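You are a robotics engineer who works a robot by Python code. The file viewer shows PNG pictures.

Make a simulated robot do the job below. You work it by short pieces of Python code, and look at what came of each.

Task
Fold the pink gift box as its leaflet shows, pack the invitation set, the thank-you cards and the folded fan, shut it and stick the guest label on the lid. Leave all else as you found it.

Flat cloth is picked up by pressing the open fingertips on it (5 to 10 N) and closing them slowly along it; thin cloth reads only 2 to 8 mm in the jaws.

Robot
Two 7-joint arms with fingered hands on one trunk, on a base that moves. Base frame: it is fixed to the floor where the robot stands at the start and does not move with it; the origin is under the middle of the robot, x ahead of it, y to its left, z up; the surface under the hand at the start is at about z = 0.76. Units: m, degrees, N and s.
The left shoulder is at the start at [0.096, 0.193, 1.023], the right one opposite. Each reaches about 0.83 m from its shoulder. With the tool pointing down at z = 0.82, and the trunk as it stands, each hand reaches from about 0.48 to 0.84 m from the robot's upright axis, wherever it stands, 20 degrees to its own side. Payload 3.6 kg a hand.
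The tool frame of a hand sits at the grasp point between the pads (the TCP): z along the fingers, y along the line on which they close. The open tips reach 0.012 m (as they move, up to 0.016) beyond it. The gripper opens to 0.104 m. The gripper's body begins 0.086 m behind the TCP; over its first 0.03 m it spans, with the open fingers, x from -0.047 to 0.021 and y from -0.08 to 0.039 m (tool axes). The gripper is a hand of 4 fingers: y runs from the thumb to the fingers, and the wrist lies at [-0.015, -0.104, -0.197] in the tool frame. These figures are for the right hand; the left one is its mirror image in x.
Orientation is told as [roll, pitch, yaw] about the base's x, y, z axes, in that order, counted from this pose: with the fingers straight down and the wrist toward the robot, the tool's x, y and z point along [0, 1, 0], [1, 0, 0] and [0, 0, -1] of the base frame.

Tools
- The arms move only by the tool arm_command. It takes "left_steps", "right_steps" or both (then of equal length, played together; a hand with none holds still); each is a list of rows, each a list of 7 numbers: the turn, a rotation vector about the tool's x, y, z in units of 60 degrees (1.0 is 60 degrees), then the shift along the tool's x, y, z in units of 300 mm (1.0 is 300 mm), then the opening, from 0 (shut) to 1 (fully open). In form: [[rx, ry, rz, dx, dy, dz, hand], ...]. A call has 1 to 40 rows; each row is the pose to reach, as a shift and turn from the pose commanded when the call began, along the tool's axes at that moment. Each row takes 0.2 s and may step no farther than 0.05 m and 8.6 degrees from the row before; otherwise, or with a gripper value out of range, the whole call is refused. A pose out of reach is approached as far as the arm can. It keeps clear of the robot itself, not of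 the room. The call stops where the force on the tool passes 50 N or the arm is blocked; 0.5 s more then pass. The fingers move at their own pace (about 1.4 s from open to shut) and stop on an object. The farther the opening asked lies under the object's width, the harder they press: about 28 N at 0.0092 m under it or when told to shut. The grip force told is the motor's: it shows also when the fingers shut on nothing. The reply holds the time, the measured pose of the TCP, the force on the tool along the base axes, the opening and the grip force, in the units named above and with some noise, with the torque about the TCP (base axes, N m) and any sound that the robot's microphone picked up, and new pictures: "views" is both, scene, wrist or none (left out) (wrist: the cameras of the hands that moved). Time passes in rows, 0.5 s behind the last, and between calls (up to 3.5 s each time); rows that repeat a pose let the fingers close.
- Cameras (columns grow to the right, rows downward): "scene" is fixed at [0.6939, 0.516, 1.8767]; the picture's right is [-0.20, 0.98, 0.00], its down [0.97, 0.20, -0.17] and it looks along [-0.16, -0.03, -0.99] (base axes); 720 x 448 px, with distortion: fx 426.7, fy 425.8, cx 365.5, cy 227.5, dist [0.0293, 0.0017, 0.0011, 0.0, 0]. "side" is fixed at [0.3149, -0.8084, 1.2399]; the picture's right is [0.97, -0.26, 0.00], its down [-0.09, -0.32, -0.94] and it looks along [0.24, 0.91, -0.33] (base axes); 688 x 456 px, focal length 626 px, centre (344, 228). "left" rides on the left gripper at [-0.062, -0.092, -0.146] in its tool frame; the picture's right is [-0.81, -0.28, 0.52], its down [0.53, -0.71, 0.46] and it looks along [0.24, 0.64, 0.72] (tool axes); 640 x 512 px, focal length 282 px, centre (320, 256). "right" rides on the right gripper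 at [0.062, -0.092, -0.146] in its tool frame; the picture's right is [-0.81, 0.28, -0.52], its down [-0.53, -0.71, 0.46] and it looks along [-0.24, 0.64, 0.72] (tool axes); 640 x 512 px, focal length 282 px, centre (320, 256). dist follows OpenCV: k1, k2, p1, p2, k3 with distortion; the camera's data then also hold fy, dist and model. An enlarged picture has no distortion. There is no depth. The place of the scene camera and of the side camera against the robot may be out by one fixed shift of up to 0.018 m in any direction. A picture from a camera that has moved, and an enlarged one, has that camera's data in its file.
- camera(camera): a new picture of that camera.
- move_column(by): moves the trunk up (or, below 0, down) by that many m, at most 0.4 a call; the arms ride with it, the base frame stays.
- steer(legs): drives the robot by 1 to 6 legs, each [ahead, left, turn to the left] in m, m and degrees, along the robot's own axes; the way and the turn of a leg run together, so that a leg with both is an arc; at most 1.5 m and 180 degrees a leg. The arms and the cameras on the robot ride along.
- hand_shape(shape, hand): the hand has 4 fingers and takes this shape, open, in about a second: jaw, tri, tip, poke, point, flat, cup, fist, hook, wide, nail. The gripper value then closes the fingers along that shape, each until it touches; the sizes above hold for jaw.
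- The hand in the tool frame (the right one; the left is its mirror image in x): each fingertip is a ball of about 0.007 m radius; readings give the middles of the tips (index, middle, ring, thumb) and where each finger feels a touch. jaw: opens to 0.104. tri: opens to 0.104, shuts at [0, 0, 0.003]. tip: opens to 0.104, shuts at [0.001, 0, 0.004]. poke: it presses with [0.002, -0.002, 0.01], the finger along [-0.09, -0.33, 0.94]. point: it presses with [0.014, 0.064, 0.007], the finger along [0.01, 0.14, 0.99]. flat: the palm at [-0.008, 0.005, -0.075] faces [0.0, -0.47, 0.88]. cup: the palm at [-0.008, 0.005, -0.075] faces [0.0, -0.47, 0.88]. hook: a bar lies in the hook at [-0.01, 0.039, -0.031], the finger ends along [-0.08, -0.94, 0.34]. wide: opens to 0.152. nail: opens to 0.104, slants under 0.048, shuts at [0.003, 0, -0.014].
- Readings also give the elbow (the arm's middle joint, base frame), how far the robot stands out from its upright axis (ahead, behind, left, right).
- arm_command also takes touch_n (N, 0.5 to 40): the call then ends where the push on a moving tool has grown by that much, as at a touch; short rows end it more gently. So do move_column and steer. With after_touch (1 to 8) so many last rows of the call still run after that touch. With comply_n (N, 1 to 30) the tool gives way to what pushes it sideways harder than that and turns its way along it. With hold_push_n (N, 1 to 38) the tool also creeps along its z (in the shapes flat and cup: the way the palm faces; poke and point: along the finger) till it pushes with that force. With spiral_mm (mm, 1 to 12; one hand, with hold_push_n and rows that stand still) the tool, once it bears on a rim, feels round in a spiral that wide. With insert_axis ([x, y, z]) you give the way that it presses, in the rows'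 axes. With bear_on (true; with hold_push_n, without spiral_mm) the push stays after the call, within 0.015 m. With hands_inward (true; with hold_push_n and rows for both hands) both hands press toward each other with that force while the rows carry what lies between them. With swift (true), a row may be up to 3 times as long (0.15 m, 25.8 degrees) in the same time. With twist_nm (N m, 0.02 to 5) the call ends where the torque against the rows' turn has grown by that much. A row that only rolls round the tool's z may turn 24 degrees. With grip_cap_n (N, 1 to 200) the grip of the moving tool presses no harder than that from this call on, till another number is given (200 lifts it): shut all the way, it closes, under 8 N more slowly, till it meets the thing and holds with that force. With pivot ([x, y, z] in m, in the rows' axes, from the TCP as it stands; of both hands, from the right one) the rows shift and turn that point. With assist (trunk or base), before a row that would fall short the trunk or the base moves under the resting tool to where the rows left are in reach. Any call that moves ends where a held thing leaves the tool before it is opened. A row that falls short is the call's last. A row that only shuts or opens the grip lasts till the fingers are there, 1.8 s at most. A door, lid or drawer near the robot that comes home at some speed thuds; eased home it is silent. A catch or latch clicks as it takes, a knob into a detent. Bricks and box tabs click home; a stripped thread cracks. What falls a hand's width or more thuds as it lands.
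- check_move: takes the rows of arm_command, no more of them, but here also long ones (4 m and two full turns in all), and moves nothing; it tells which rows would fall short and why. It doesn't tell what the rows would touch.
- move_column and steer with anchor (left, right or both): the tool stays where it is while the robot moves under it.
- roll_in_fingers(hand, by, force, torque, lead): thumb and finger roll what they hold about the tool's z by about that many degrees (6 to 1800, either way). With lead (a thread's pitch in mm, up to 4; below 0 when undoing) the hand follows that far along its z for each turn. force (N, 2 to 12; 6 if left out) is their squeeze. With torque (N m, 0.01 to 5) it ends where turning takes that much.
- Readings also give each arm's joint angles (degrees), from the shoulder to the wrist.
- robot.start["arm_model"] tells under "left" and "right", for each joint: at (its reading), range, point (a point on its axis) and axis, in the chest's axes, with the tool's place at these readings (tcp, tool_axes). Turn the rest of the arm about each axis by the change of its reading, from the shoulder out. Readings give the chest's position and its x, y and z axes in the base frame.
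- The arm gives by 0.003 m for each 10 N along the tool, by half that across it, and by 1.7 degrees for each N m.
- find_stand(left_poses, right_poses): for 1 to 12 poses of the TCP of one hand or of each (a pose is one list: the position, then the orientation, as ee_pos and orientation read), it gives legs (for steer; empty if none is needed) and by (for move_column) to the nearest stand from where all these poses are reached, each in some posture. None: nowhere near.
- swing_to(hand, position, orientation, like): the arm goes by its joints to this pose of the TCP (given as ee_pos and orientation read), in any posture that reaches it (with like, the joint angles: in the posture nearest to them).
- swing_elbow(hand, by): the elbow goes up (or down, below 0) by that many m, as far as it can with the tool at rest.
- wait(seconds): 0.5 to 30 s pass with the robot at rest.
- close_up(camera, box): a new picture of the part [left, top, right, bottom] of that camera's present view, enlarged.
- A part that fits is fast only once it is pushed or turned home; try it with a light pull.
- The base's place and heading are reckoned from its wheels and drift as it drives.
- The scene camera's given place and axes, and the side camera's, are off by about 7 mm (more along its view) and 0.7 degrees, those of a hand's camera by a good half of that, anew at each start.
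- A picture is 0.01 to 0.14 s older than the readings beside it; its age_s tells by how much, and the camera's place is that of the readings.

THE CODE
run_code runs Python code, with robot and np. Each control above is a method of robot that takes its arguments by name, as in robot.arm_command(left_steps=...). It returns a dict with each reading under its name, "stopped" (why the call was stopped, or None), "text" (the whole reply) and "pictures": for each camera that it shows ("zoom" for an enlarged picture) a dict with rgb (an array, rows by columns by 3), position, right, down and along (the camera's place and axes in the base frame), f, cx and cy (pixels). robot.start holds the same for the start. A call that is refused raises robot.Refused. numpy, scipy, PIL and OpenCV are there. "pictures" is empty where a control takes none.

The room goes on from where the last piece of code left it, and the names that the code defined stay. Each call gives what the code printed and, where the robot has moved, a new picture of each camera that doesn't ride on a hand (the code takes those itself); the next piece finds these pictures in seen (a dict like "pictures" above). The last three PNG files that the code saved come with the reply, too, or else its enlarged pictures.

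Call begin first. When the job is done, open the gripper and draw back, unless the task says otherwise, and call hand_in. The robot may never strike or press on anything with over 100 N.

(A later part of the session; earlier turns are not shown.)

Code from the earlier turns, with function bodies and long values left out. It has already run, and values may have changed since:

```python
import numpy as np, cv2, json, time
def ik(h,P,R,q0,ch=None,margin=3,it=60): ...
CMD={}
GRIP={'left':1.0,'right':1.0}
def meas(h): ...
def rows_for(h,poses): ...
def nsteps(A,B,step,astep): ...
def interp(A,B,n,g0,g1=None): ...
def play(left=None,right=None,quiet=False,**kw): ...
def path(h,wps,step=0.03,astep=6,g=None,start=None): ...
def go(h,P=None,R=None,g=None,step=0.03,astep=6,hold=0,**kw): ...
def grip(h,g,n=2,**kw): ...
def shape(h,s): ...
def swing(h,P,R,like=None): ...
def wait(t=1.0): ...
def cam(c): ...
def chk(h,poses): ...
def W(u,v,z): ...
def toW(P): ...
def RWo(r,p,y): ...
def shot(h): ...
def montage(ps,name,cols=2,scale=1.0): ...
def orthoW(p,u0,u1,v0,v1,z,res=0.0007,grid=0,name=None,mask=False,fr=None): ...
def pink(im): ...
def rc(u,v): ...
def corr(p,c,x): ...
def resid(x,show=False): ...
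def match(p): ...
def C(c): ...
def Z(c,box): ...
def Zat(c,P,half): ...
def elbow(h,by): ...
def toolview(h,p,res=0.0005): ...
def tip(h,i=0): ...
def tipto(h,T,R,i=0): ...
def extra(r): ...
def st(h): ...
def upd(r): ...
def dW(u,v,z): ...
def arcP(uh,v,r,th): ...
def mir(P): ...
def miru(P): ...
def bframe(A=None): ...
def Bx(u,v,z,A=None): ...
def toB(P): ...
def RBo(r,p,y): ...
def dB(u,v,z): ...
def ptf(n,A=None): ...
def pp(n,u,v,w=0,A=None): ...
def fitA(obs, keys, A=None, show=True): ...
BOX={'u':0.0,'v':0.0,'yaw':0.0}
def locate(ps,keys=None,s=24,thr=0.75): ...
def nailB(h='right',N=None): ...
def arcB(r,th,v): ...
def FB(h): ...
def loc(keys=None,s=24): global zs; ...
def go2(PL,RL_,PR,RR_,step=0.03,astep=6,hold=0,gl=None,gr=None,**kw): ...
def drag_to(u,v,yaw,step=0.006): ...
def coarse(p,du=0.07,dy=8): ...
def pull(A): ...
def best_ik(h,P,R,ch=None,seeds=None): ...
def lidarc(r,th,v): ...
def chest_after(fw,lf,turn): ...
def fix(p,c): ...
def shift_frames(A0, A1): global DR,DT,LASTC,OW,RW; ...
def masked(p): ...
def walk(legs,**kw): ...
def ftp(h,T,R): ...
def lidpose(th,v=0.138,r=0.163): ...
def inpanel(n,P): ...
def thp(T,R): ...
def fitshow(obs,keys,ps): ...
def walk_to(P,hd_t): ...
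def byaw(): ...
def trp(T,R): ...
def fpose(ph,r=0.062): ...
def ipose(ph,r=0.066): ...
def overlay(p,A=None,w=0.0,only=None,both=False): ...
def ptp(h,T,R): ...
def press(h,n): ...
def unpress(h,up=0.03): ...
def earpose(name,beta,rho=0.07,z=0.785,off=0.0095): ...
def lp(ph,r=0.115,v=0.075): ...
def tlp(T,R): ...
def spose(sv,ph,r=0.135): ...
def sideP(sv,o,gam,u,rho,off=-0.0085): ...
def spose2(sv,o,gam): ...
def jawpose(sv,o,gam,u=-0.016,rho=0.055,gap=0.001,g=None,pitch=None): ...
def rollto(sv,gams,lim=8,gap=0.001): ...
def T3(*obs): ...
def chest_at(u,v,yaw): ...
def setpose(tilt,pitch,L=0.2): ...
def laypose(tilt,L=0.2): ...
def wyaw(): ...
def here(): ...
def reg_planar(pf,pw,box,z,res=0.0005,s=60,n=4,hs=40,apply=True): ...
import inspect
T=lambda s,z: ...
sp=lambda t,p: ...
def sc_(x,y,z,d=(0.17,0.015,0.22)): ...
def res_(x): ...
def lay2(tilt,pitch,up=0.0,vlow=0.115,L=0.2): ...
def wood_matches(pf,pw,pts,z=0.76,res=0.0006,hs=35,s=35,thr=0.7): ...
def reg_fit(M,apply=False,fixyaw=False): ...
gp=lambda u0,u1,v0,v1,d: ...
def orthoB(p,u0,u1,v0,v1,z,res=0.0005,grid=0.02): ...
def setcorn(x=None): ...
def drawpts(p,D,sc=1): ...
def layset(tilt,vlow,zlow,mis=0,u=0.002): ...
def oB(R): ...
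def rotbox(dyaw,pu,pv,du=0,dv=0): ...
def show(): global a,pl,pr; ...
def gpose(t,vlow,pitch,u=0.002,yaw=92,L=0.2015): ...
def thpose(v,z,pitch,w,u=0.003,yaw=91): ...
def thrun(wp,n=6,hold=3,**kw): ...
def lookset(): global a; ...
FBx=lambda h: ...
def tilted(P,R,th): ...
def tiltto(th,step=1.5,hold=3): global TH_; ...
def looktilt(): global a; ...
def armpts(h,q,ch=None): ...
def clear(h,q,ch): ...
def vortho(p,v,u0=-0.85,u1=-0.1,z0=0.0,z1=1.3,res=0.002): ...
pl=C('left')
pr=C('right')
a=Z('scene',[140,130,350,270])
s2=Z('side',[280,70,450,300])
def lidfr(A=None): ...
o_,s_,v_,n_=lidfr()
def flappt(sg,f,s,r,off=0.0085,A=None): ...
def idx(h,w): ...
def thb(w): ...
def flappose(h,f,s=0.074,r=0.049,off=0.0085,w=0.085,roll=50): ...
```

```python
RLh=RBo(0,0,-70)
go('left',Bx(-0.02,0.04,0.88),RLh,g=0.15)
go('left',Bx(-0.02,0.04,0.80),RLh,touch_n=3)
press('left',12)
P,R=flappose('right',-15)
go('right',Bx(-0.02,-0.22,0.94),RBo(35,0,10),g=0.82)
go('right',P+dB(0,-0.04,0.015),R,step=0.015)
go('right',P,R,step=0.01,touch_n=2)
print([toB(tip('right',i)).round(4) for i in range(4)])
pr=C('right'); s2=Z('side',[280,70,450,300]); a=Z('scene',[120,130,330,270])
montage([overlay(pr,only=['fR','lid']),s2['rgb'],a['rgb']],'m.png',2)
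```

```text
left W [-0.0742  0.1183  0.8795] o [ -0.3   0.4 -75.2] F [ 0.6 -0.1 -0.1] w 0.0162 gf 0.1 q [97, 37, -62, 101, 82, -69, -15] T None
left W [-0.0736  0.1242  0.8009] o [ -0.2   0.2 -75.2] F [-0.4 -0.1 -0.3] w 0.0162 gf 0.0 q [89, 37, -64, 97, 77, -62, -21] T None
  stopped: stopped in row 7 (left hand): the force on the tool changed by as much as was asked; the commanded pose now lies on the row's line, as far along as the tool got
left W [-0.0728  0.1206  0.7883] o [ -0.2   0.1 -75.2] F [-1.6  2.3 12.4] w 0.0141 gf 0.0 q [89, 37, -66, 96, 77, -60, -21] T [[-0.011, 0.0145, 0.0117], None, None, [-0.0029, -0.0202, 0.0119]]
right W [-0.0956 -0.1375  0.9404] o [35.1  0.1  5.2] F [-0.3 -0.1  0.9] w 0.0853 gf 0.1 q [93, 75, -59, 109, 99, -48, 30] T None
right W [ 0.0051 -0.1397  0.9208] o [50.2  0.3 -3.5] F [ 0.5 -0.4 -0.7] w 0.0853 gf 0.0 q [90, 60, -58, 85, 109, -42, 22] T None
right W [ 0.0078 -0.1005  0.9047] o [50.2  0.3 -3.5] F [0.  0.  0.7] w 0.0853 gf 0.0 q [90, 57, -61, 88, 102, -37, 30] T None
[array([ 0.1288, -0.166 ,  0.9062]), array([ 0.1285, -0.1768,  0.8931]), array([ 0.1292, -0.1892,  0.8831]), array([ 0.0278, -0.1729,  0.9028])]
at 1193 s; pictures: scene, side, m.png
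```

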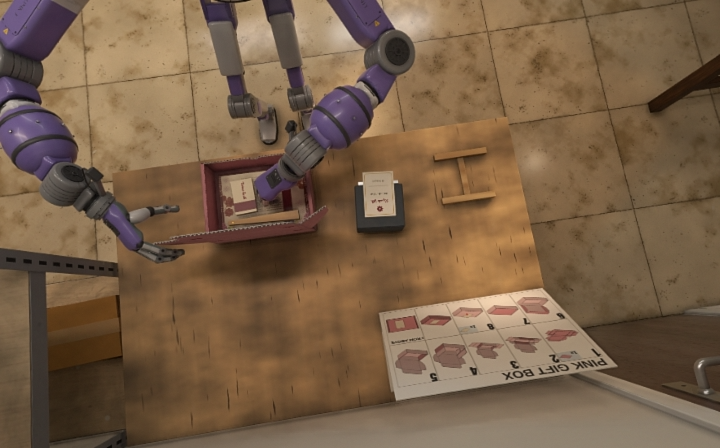

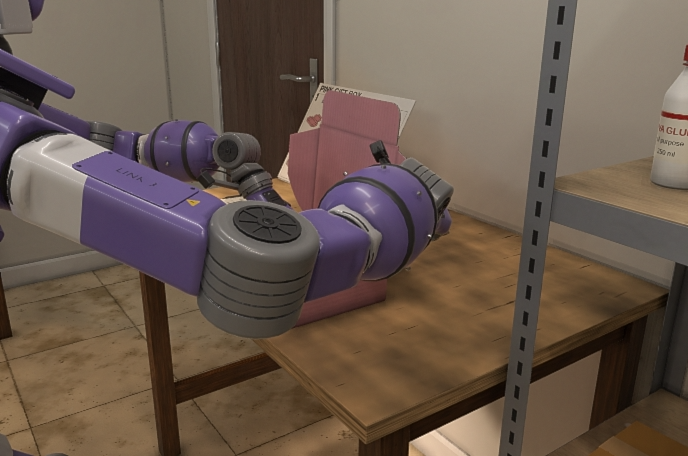

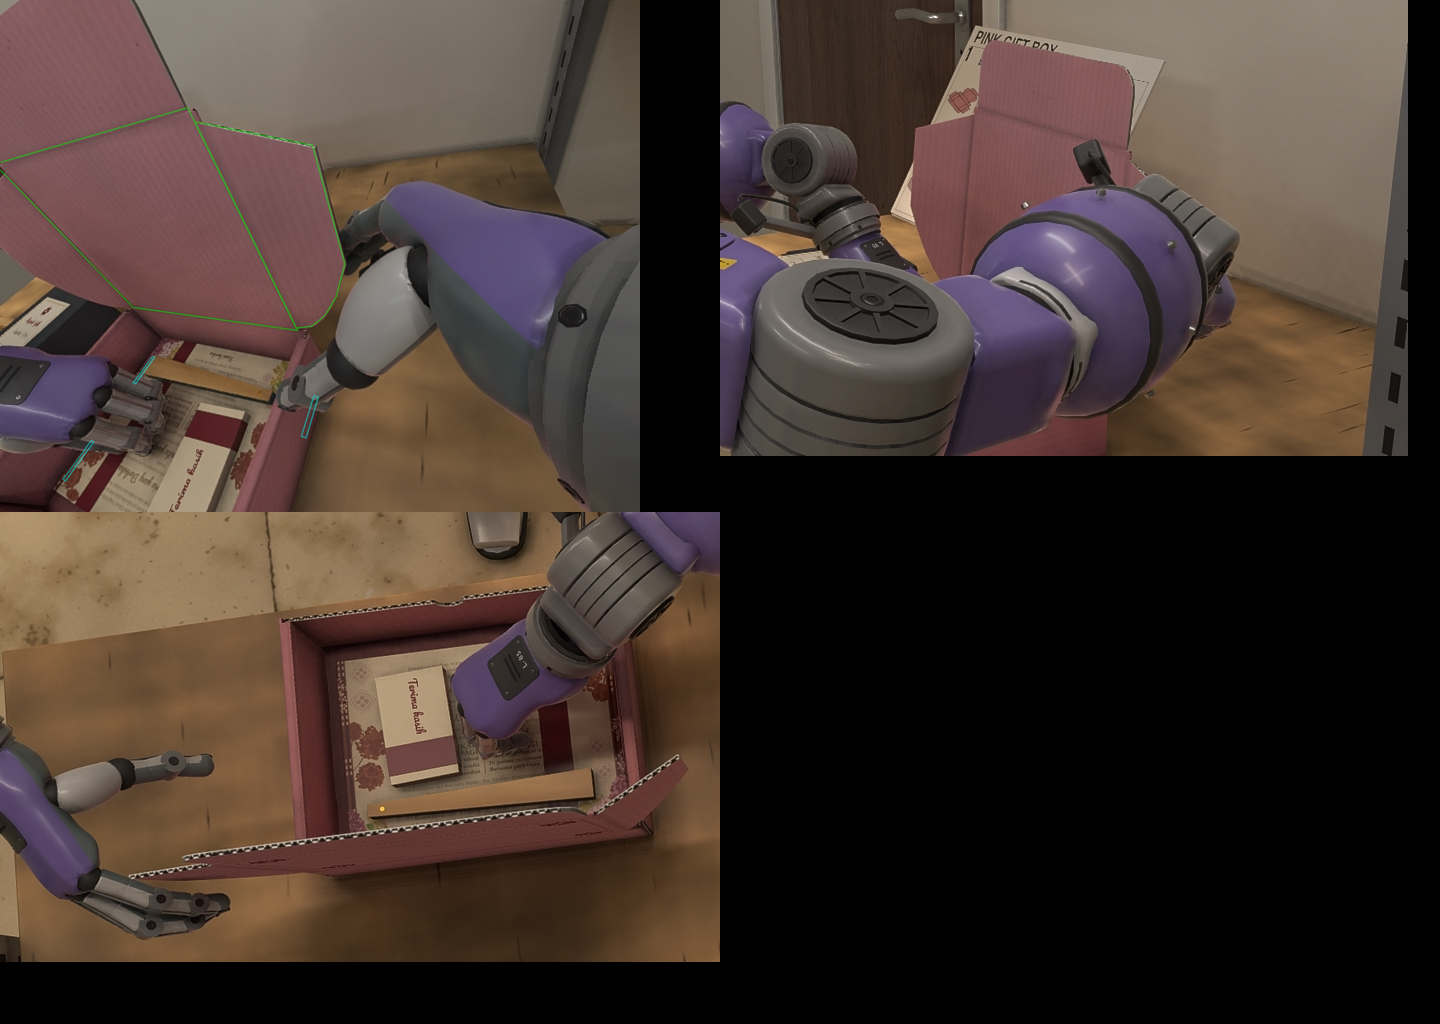

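```python
def flaprun(h,f0,f1,df=5,hold=2,**kw):
    fs=list(np.linspace(f0,f1,int(np.ceil(abs(f1-f0)/df))+1)[1:])+[f1]*hold
    play(**{h:[(*flappose(h,f,**kw),GRIP[h]) for f in fs]})
flaprun('right',-15,50)
print(FBx('right'))
pr=C('right'); a=Z('scene',[120,130,330,270])
montage([overlay(pr,dict(BOX,fR=50),only=['fR','lid']),overlay(a,dict(BOX,fR=50),only=['fR','lid','tuck'])],'m.png',2)
```

```text
right W [-0.0424 -0.0833  0.911 ] o [ 50.2   0.1 -10.1] F [ 2.7 -2.  -0.9] w 0.084 gf 0.1 q [90, 68, -67, 109, 78, -29, 63] T [[0.0066, 0.0439, 0.0053], [-0.0102, 0.0446, 0.0052], None, None]
[ 2.6  -1.71 -0.47]
at 1196 s; pictures: scene, side, m.png
```

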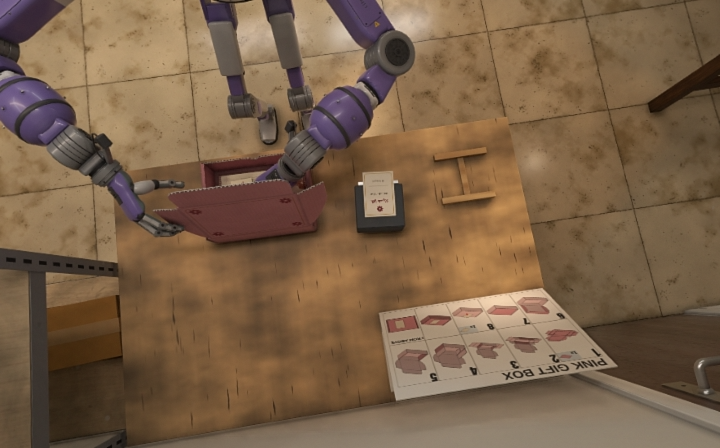

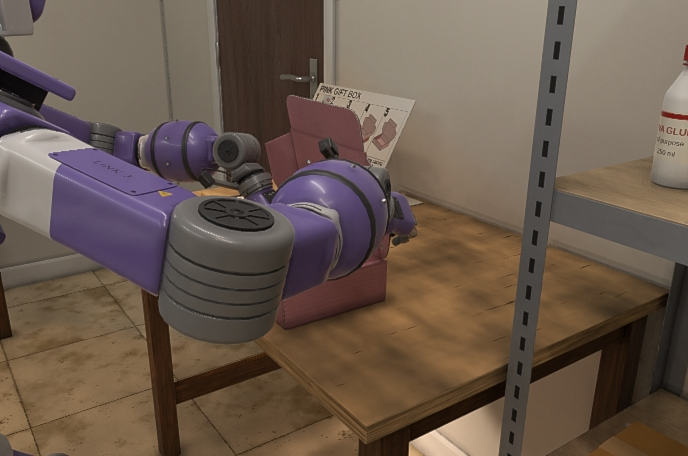

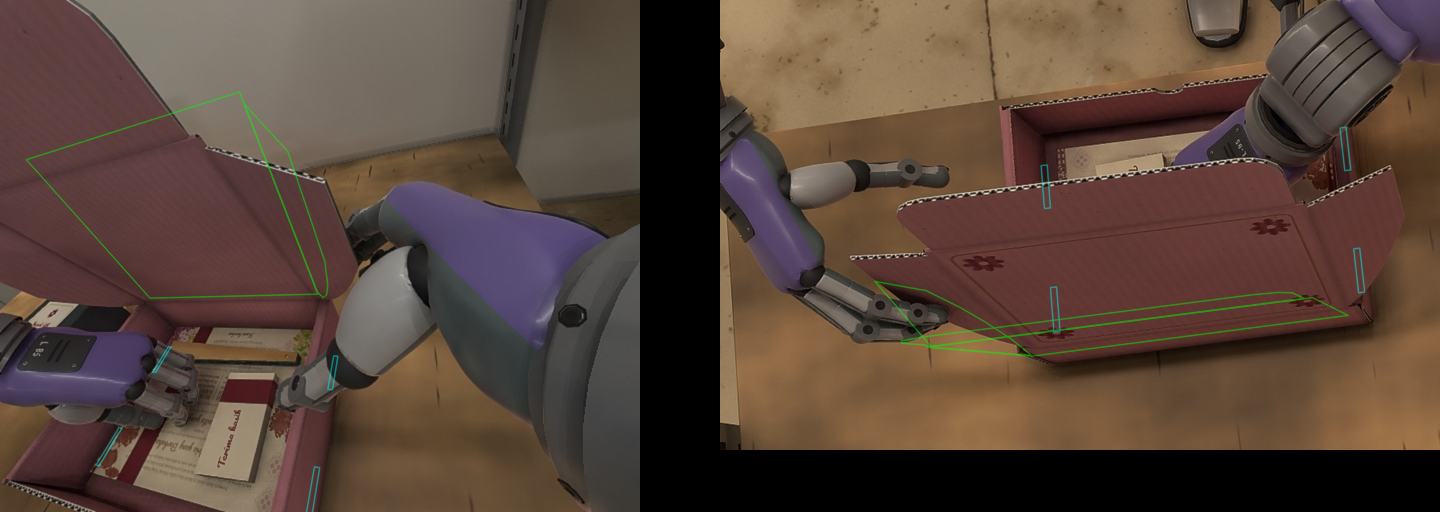

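```python
A1=fitA([(a,'fR',(0.331,-0.184,0),(131,258)),(a,'fR',(0.354,-0.12,0),(207,254)),(a,'tuck',(0.428,-0.095,0),(195,201)),(a,'tuck',(0.428,0.095,0),(530,160)),(a,'fL',(0.331,0.184,0),(670,167)),
 (pr,'fR',(0.331,-0.184,0),(325,181)),(pr,'fR',(0.354,-0.12,0),(206,147))],['lid','fR','fL','tuck'],A=dict(BOX,lid=20,fR=15,tuck=0))
print(A1)
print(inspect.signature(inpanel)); print(inpanel('fR',tip('right',0),A1))
```

```text
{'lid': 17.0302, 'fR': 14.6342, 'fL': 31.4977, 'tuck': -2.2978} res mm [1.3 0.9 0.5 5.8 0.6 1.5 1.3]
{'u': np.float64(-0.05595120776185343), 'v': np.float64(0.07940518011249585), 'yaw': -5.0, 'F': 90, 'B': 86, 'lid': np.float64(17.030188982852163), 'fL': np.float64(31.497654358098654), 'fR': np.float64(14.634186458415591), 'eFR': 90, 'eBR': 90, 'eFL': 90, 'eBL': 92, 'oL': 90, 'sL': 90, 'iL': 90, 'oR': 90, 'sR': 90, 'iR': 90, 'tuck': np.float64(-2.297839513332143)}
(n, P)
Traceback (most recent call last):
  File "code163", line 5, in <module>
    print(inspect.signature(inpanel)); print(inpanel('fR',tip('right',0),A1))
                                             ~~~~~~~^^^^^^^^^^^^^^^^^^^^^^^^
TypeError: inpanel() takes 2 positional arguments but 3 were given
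at 1196 s; pictures: none, as the robot has not moved
```

```python
def inflap(sg,P,f,A):
    o,sd_,vd,n=lidfr(A); f=np.radians(f); d=P-(o+vd*sg*0.12)
    return np.array([d@sd_,d@(vd*sg*np.cos(f)-n*np.sin(f)),d@(n*np.cos(f)+vd*sg*np.sin(f))]).round(4)
print([inflap(-1,tip('right',i),A1['fR'],A1) for i in range(3)])
def flappose2(h,f,lid,s=0.068,r=0.049,off=0.008,w=0.085,roll=50):
    sg=-1 if h=='right' else 1
    R=RBo(-sg*roll,0,sg*(5+f*0.05)); return flappt(sg,f,s,r,off,dict(BOX,lid=lid))-R@idx(h,w),R
play(right=path('right',[flappose2('right',15,14),flappose2('right',30,15),flappose2('right',45,13)],step=0.004)+[(*flappose2('right',45,13),GRIP['right'])]*2)
print(FBx('right'))
pr=C('right'); a=Z('scene',[120,130,330,270]); A2=dict(BOX,fR=45,lid=13)
montage([overlay(pr,A2,only=['fR','lid']),overlay(a,A2,only=['fR','lid','tuck'])],'m.png',2)
```

```text
[array([0.0801, 0.0392, 0.0046]), array([0.0676, 0.0496, 0.0037]), array([0.058 , 0.0633, 0.0033])]
right W [-0.0571 -0.0837  0.8948] o [ 50.1   0.1 -12.4] F [ 1.6 -3.3 -2.2] w 0.0851 gf 0.0 q [86, 70, -66, 113, 67, -27, 73] T [[0.0055, 0.045, 0.0061], None, None, None]
[ 3.13 -3.05 -0.81]
at 1200 s; pictures: scene, side, m.png
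```

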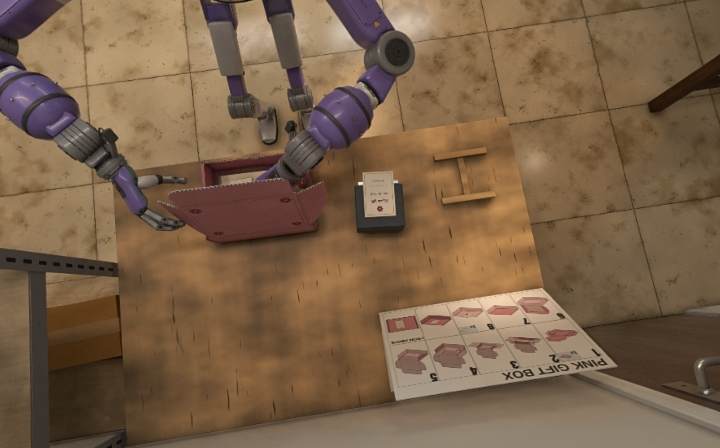

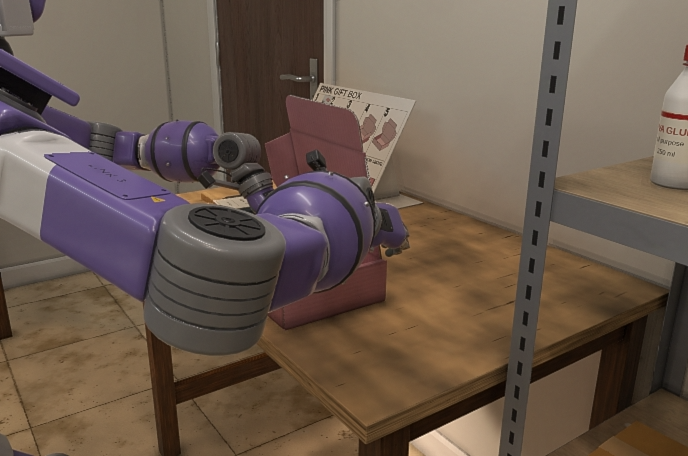

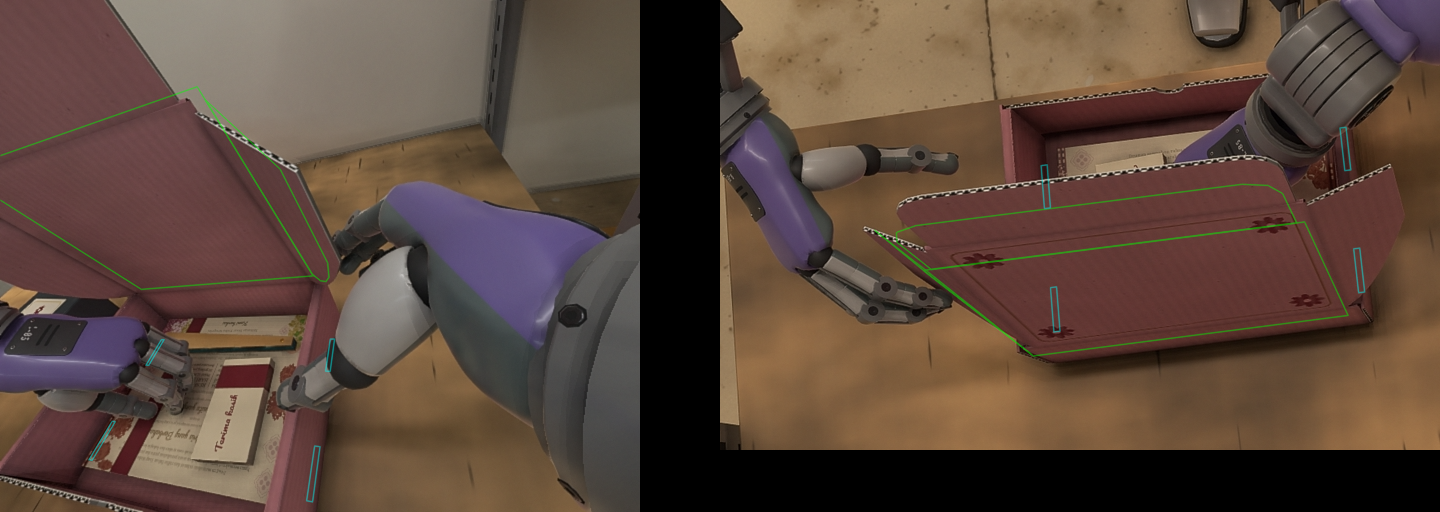

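```python
play(right=path('right',[flappose2('right',60,16,s=0.072),flappose2('right',75,13,s=0.078,r=0.048),flappose2('right',88,10,s=0.083,r=0.047)],step=0.004)+[(*flappose2('right',88,10,s=0.083,r=0.047),GRIP['right'])]*2)
print(FBx('right'))
pr=C('right'); a=Z('scene',[120,130,330,270]); A2=dict(BOX,fR=88,lid=10)
i1,i2=overlay(pr,A2,only=['fR','lid']),overlay(a,A2,only=['fR','lid','tuck'])
go('right',CMD['right'][0]+dB(0,-0.045,0.0),CMD['right'][1],step=0.008,hold=3)
pr=C('right'); a=Z('scene',[120,130,330,270]); A2=dict(BOX,fR=60,lid=5)
montage([i1,i2,overlay(pr,A2,only=['fR','lid']),overlay(a,A2,only=['fR','lid','tuck'])],'m.png',2)
```

```text
right W [-0.0703 -0.0483  0.9104] o [ 50.2   0.3 -14.5] F [ 0.1 -2.1 -1. ] w 0.0847 gf 0.0 q [84, 68, -62, 121, 52, -34, 90] T [[0.0099, 0.052, 0.0093], None, None, None]
[ 0.4  -2.62 -1.06]
right W [-0.0715 -0.0922  0.9102] o [ 50.3  -0.  -14.3] F [ 0.  -0.2  0.5] w 0.0862 gf 0.1 q [84, 73, -63, 118, 64, -28, 78] T None
at 1206 s; pictures: scene, side, m.png
```

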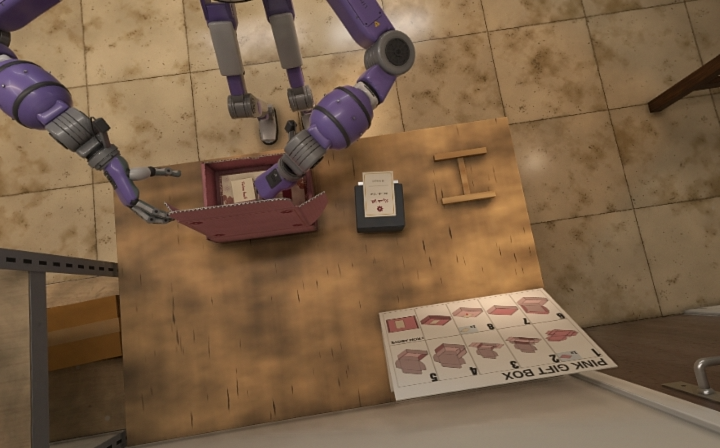

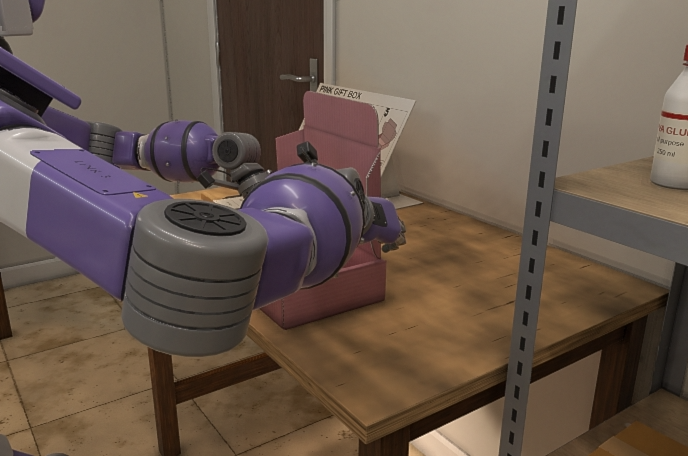

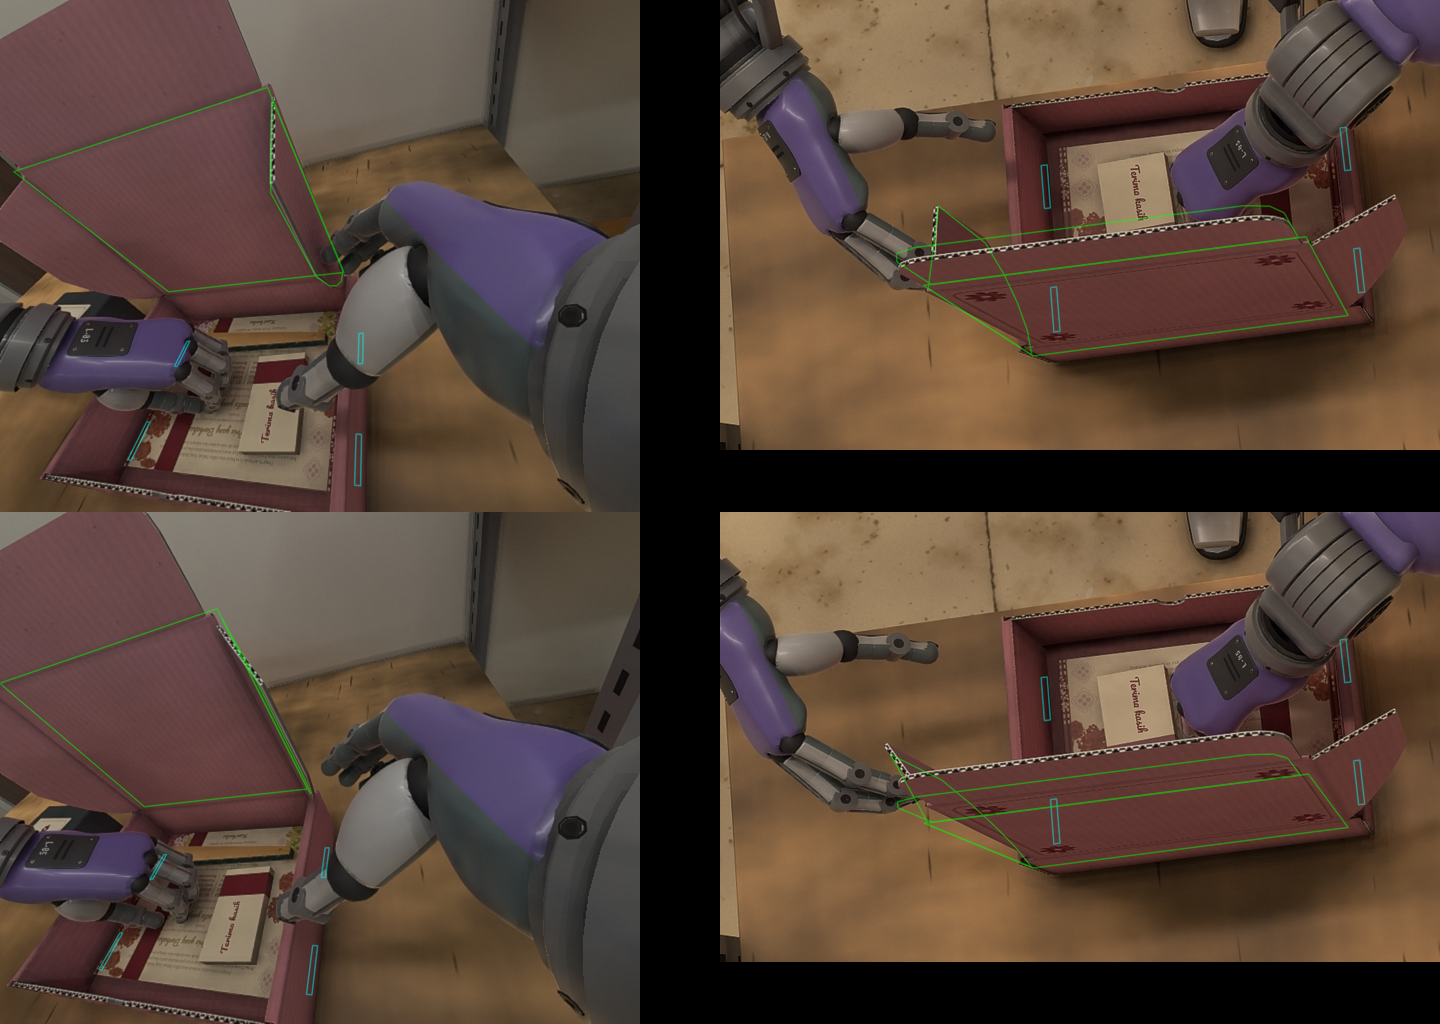

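```python
A1=fitA([(a,'fR',(0.331,-0.184,0),(166,232)),(a,'tuck',(0.428,0.095,0),(535,223)),(a,'fL',(0.331,0.184,0),(675,198)),(a,'fL',(0.354,0.12,0),(594,245)),
 (pr,'fR',(0.331,-0.184,0),(263,173)),(pr,'fR',(0.354,-0.12,0),(218,112))],['lid','fR','fL'],A=dict(BOX,lid=8,fR=55,tuck=-1))
BOX.update(A1)
unpress('left',0.02)
go('left',Bx(-0.035,0.05,0.88),CMD['left'][1],g=0.15)
go('left',Bx(-0.04,0.22,0.94),RBo(-35,0,-10),g=0.82)
RRh=RBo(0,0,70)
go('right',Bx(-0.05,-0.15,0.92),RBo(15,0,45),g=0.15)
go('right',Bx(-0.03,0.025,0.88),RRh,g=0.15)
go('right',Bx(-0.025,0.025,0.80),RRh,touch_n=3)
press('right',12)
P,R=flappose2('left',15,BOX['lid'],s=0.072,r=0.05)
go('left',P+dB(0.0,0.04,0.015),R,step=0.015)
go('left',P,R,step=0.01,touch_n=2)
pl=C('left'); a=Z('scene',[170,130,380,270])
montage([overlay(pl,only=['fL','lid']),overlay(a,only=['fL','fR','lid','tuck'])],'m.png',2)
```

```text
{'lid': 8.204, 'fR': 55.4975, 'fL': 30.7668} res mm [1.9 6.2 1.8 4.3 1.6 1. ]
left W [-0.072   0.1226  0.8008] o [ -0.1   0.2 -75.1] F [ 0.5  0.3 -0.7] w 0.0136 gf 0.0 q [90, 37, -65, 97, 77, -62, -20] T None
left W [-0.0865  0.1342  0.882 ] o [  0.    0.2 -75.1] F [-0.6 -0.5  0.7] w 0.0139 gf 0.2 q [96, 41, -62, 105, 82, -69, -14] T None
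left W [-0.0785  0.302   0.94  ] o [-35.1   0.1 -14.8] F [ 0.3 -0.3 -0.3] w 0.0877 gf 0.1 q [82, 76, -47, 112, 99, -50, 28] T None
right W [-0.1186 -0.0646  0.9197] o [15.2  0.3 40.1] F [ 0.3 -0.1  0.1] w 0.0162 gf 0.1 q [102, 62, -66, 110, 96, -61, 5] T None
right W [-0.0837  0.1073  0.881 ] o [ 0.   0.1 65.5] F [-0.2 -0.8 -0.1] w 0.0162 gf 0.1 q [107, 31, -75, 101, 80, -62, -3] T None
right W [-0.0808  0.1047  0.798 ] o [ 0.2  0.2 65.3] F [-0.4  0.8 -0.5] w 0.0162 gf 0.0 q [98, 30, -78, 96, 74, -54, -8] T None
  stopped: stopped in row 7 (right hand): the force on the tool changed by as much as was asked; the commanded pose now lies on the row's line, as far along as the tool got
right W [-0.0793  0.1087  0.7874] o [ 0.1  0.3 65.3] F [-1.9 -2.5 12. ] w 0.0158 gf 0.1 q [98, 29, -80, 94, 74, -53, -8] T [None, None, None, [0.0037, -0.0201, 0.0114]]
left W [-0.0007  0.2864  0.919 ] o [-50.    0.    0.6] F [ 0.3  0.3 -0.3] w 0.0877 gf 0.0 q [78, 66, -48, 100, 94, -37, 40] T None
left W [-0.0035  0.248   0.9034] o [-50.    0.    0.6] F [-1.   0.9  0.1] w 0.0877 gf 0.0 q [78, 63, -50, 103, 83, -35, 50] T None
at 1229 s; pictures: scene, side, m.png
```

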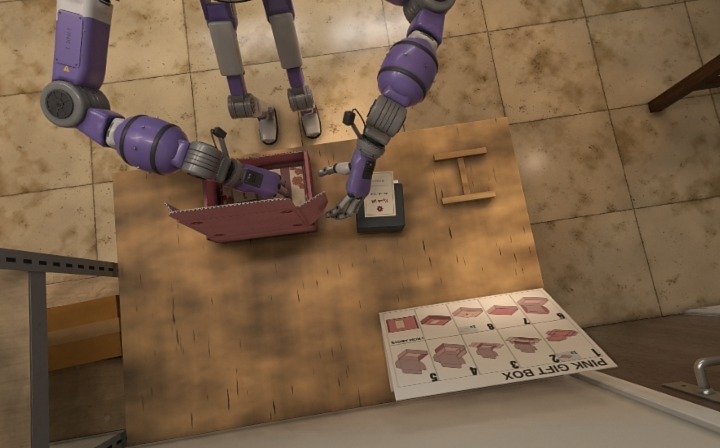

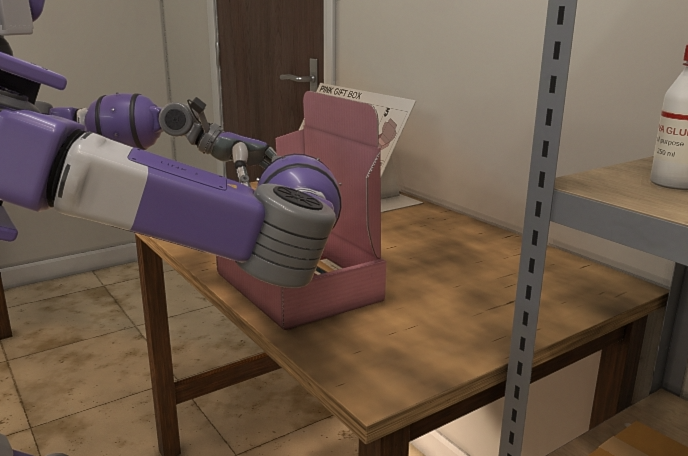

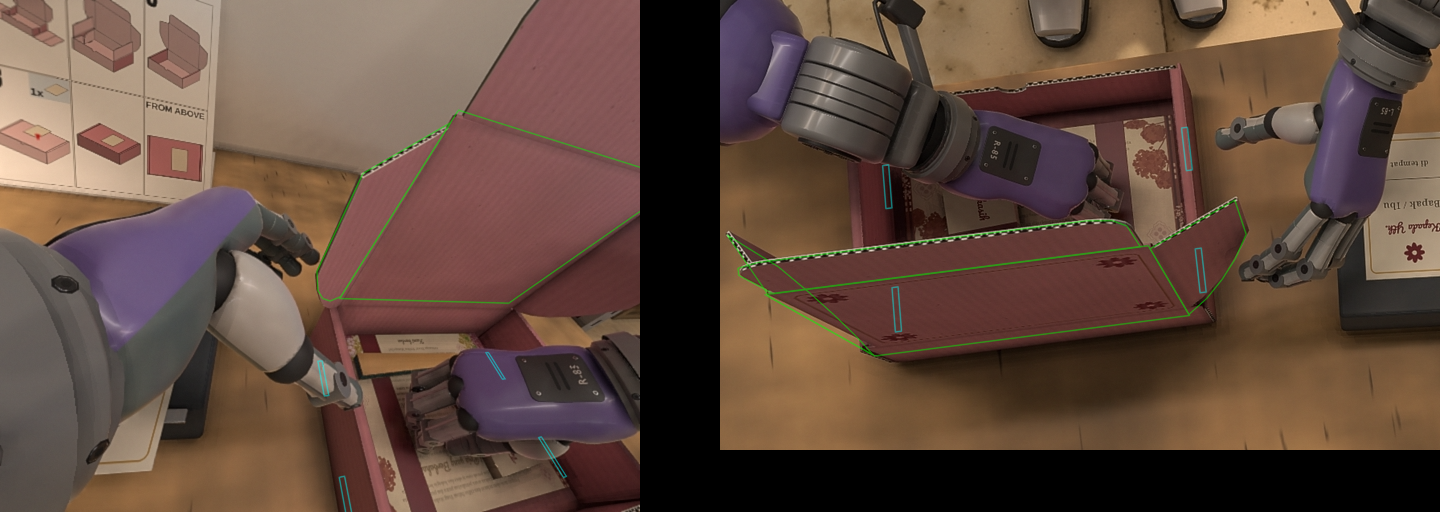

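```python
wl=[flappose2('left',31,8.5,s=0.072,r=0.05),flappose2('left',45,15,s=0.07,r=0.049),flappose2('left',60,17,s=0.072),flappose2('left',75,14,s=0.078,r=0.048),flappose2('left',88,11,s=0.083,r=0.047)]
play(left=path('left',wl,step=0.004)+[(*wl[-1],GRIP['left'])]*2)
print(FBx('left'))
pl=C('left'); a=Z('scene',[170,130,380,270]); A2=dict(BOX,fL=88,lid=11)
i1,i2=overlay(pl,A2,only=['fL','lid']),overlay(a,A2,only=['fL','lid','tuck'])
go('left',CMD['left'][0]+dB(0,0.045,0.0),CMD['left'][1],step=0.008,hold=3)
pl=C('left'); a=Z('scene',[150,130,360,270]); A2=dict(BOX,fL=56,lid=10)
montage([i1,i2,overlay(pl,A2,only=['fL','lid']),overlay(a,A2,only=['fL','fR','lid','tuck'])],'m.png',2)
```

```text
left W [-0.0531  0.2093  0.9083] o [-49.7   0.3   4.6] F [ 0.6  3.1 -0.2] w 0.0876 gf 0.1 q [73, 65, -49, 120, 56, -38, 81] T [[-0.0102, 0.0507, 0.0094], None, None, None]
[ 0.6   2.79 -0.99]
left W [-0.0511  0.2528  0.9089] o [-49.8   0.1   4.3] F [-0.6 -0.2  0.1] w 0.0876 gf 0.0 q [72, 72, -49, 117, 69, -31, 70] T None
at 1237 s; pictures: scene, side, m.png
```

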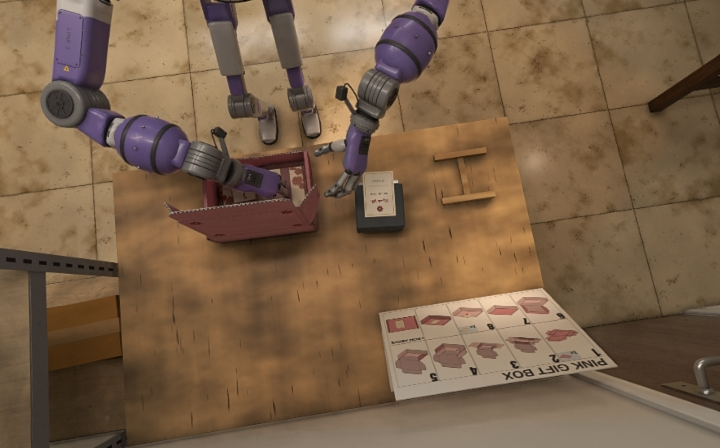

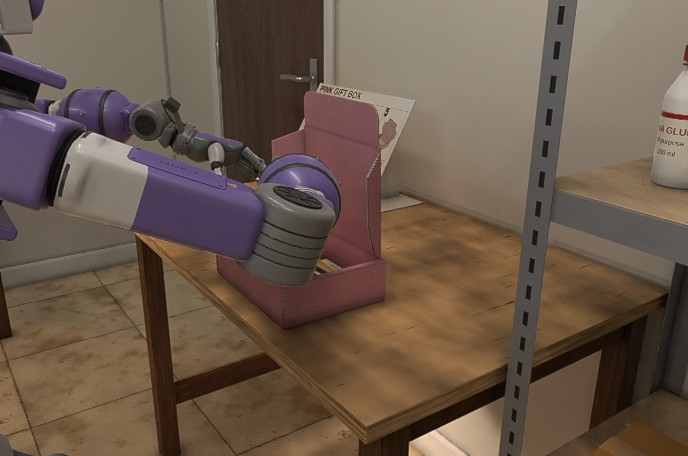

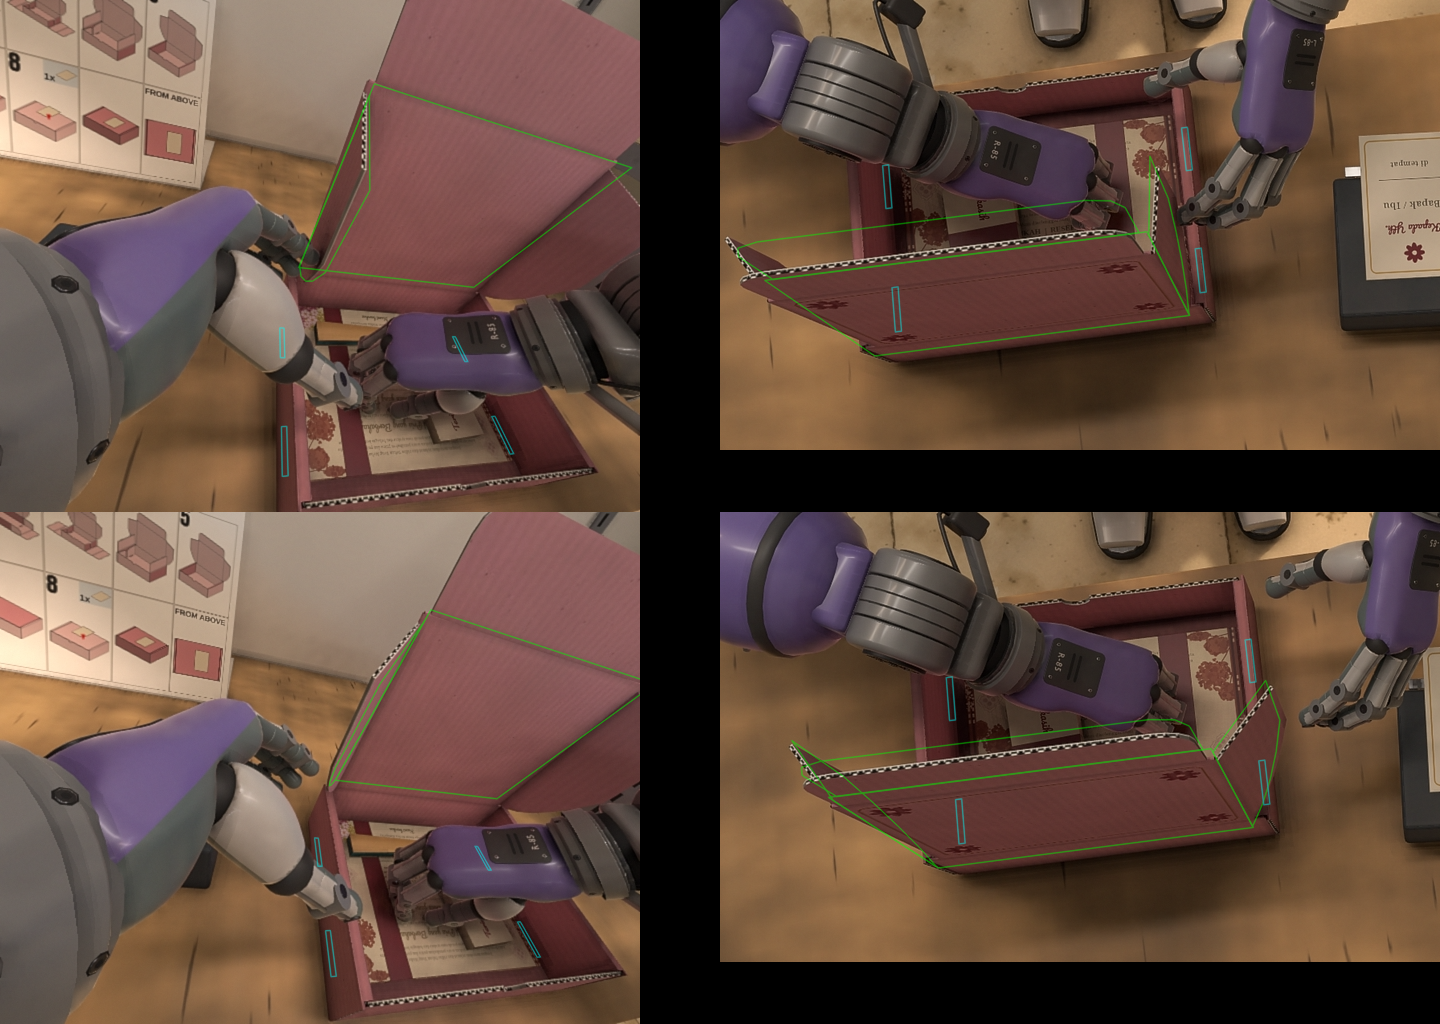

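```python
BOX['fL']=55; BOX['lid']=8.0; BOX['tuck']=-1
def tuckpt(t,r,v,off=0.0085,A=None):
    o,sd_,vd,n=lidfr(A); t=np.radians(t)
    return o+sd_*0.1904+vd*v+r*(sd_*np.cos(t)-n*np.sin(t))+off*(n*np.cos(t)+sd_*np.sin(t))
def lidpt(s,v,off,A=None):
    o,sd_,vd,n=lidfr(A); return o+sd_*s+vd*v+n*off
FTR=np.array([-0.011,0.1057,-0.0194])
for o in [(0,-45,15),(0,-38,20),(0,-35,30)]:
    R=RBo(*o); P=lidpt(0.172,0.0,-0.009)-R@FTR; q,e=ik('right',P,R,[85,60,-60,125,60,-30,60]); print(o,np.round(q),round(e,4),toB(P).round(3))
for t in (-15,50,105):
    R=RBo(0,-10,-20); P=tuckpt(t,0.052,0.005)-R@idx('left',0.085); q,e=ik('left',P,R,[120,50,-70,110,60,-70,40]); print(t,np.round(q),round(e,4),toB(P).round(3))
```

```text
(0, -45, 15) [ 75.  33. -65. 125. -19. -68.  68.] 0.0 [ 0.018 -0.005  0.918]
(0, -38, 20) [ 82.  38. -66. 128.  -2. -67.  65.] 0.0 [ 0.009 -0.014  0.927]
(0, -35, 30) [ 85.  46. -64. 127.  13. -53.  57.] 0.0 [ 0.009 -0.028  0.93 ]
-15 [126.  31. -70.  98.  63. -78.  45.] 0.0 [0.061 0.028 1.07 ]
50 [125.  36. -70. 113.  62. -82.  54.] 0.0 [0.006 0.028 1.058]
105 [120.  38. -73. 119.  56. -80.  59.] 0.0 [-0.009  0.028  1.012]
at 1237 s; pictures: none, as the robot has not moved
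```

```python
go('left',Bx(-0.03,0.22,1.0),RBo(-20,-5,-15),step=0.02)
unpress('right',0.02)
go('right',Bx(-0.03,0.02,0.88),CMD['right'][1],g=0.15)
RP=RBo(0,-40,20); PP=lidpt(0.172,0.0,-0.009)-RP@FTR
go('right',PP+dB(-0.035,-0.015,-0.01),RP)
shape('right','flat'); wait(1.0); GRIP['right']=1.0
go('right',PP,RP,step=0.006,touch_n=1.5)
print([toB(tip('right',i)).round(4) for i in range(4)])
RT=RBo(0,-10,-20); tp=lambda t,r=0.052,A=None,off=0.0085:(tuckpt(t,r,0.008,off,A)-RT@idx('left',0.085),RT)
P,R=tp(-12)
go('left',P+dB(-0.03,0.12,0.06),R,step=0.025)
go('left',P+dB(0,0,0.05),R,step=0.02)
go('left',P,R,step=0.008,touch_n=2)
print([toB(tip('left',i)).round(4) for i in range(4)])
pl=C('left'); pr=C('right'); s2=Z('side',[240,50,440,260])
montage([overlay(pl,only=['tuck','lid']),overlay(pr,only=['tuck','lid']),overlay(s2,only=['tuck','lid'])],'m.png',2)
```

```text
left W [-0.0685  0.3021  0.9994] o [-19.9  -4.9 -20.3] F [-0.7 -0.1  0.1] w 0.0876 gf 0.1 q [93, 71, -44, 114, 88, -64, 29] T None
right W [-0.0804  0.1076  0.8008] o [ 0.2  0.1 65.4] F [ 0.3  0.4 -0.2] w 0.0164 gf 0.1 q [99, 30, -79, 96, 74, -54, -7] T None
right W [-0.0832  0.1007  0.879 ] o [ 0.1  0.1 65.4] F [-0.2 -0.8 -0.6] w 0.0164 gf 0.0 q [107, 32, -75, 101, 80, -62, -4] T None
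right W [-0.0794  0.0534  0.9144] o [  0.1 -40.1  14.3] F [-0.2 -0.1 -0.1] w 0.0164 gf 0.1 q [72, 41, -62, 134, -10, -67, 64] T None
right W [-0.0451  0.0666  0.9243] o [  0.  -40.1  14.7] F [ 0.6 -0.2  0.7] w 0.0963 gf 0.1 q [77, 37, -62, 128, -6, -65, 63] T None
[array([0.0618, 0.0194, 1.0049]), array([0.0799, 0.0006, 1.0076]), array([ 0.078 , -0.0219,  1.0048]), array([0.0108, 0.0315, 0.9969])]
left W [-0.0169  0.2252  1.1273] o [ -0.3  -9.6 -24.8] F [ 0.2 -0.3 -0.8] w 0.0876 gf 0.0 q [121, 45, -51, 103, 72, -89, 32] T None
left W [0.0035 0.1046 1.1202] o [ -0.1  -9.8 -25. ] F [ 0.3  0.3 -0.3] w 0.0876 gf 0.0 q [125, 27, -59, 94, 62, -88, 40] T None
left W [0.0044 0.1035 1.0711] o [ -0.1  -9.8 -25. ] F [-0.5  0.3 -0.2] w 0.0876 gf 0.1 q [119, 29, -61, 100, 58, -84, 43] T None
[array([0.1026, 0.0066, 1.0757]), array([0.1081, 0.0226, 1.0751]), array([0.1137, 0.0386, 1.0788]), array([0.0118, 0.0458, 1.0588])]
at 1255 s; pictures: scene, side, m.png
```

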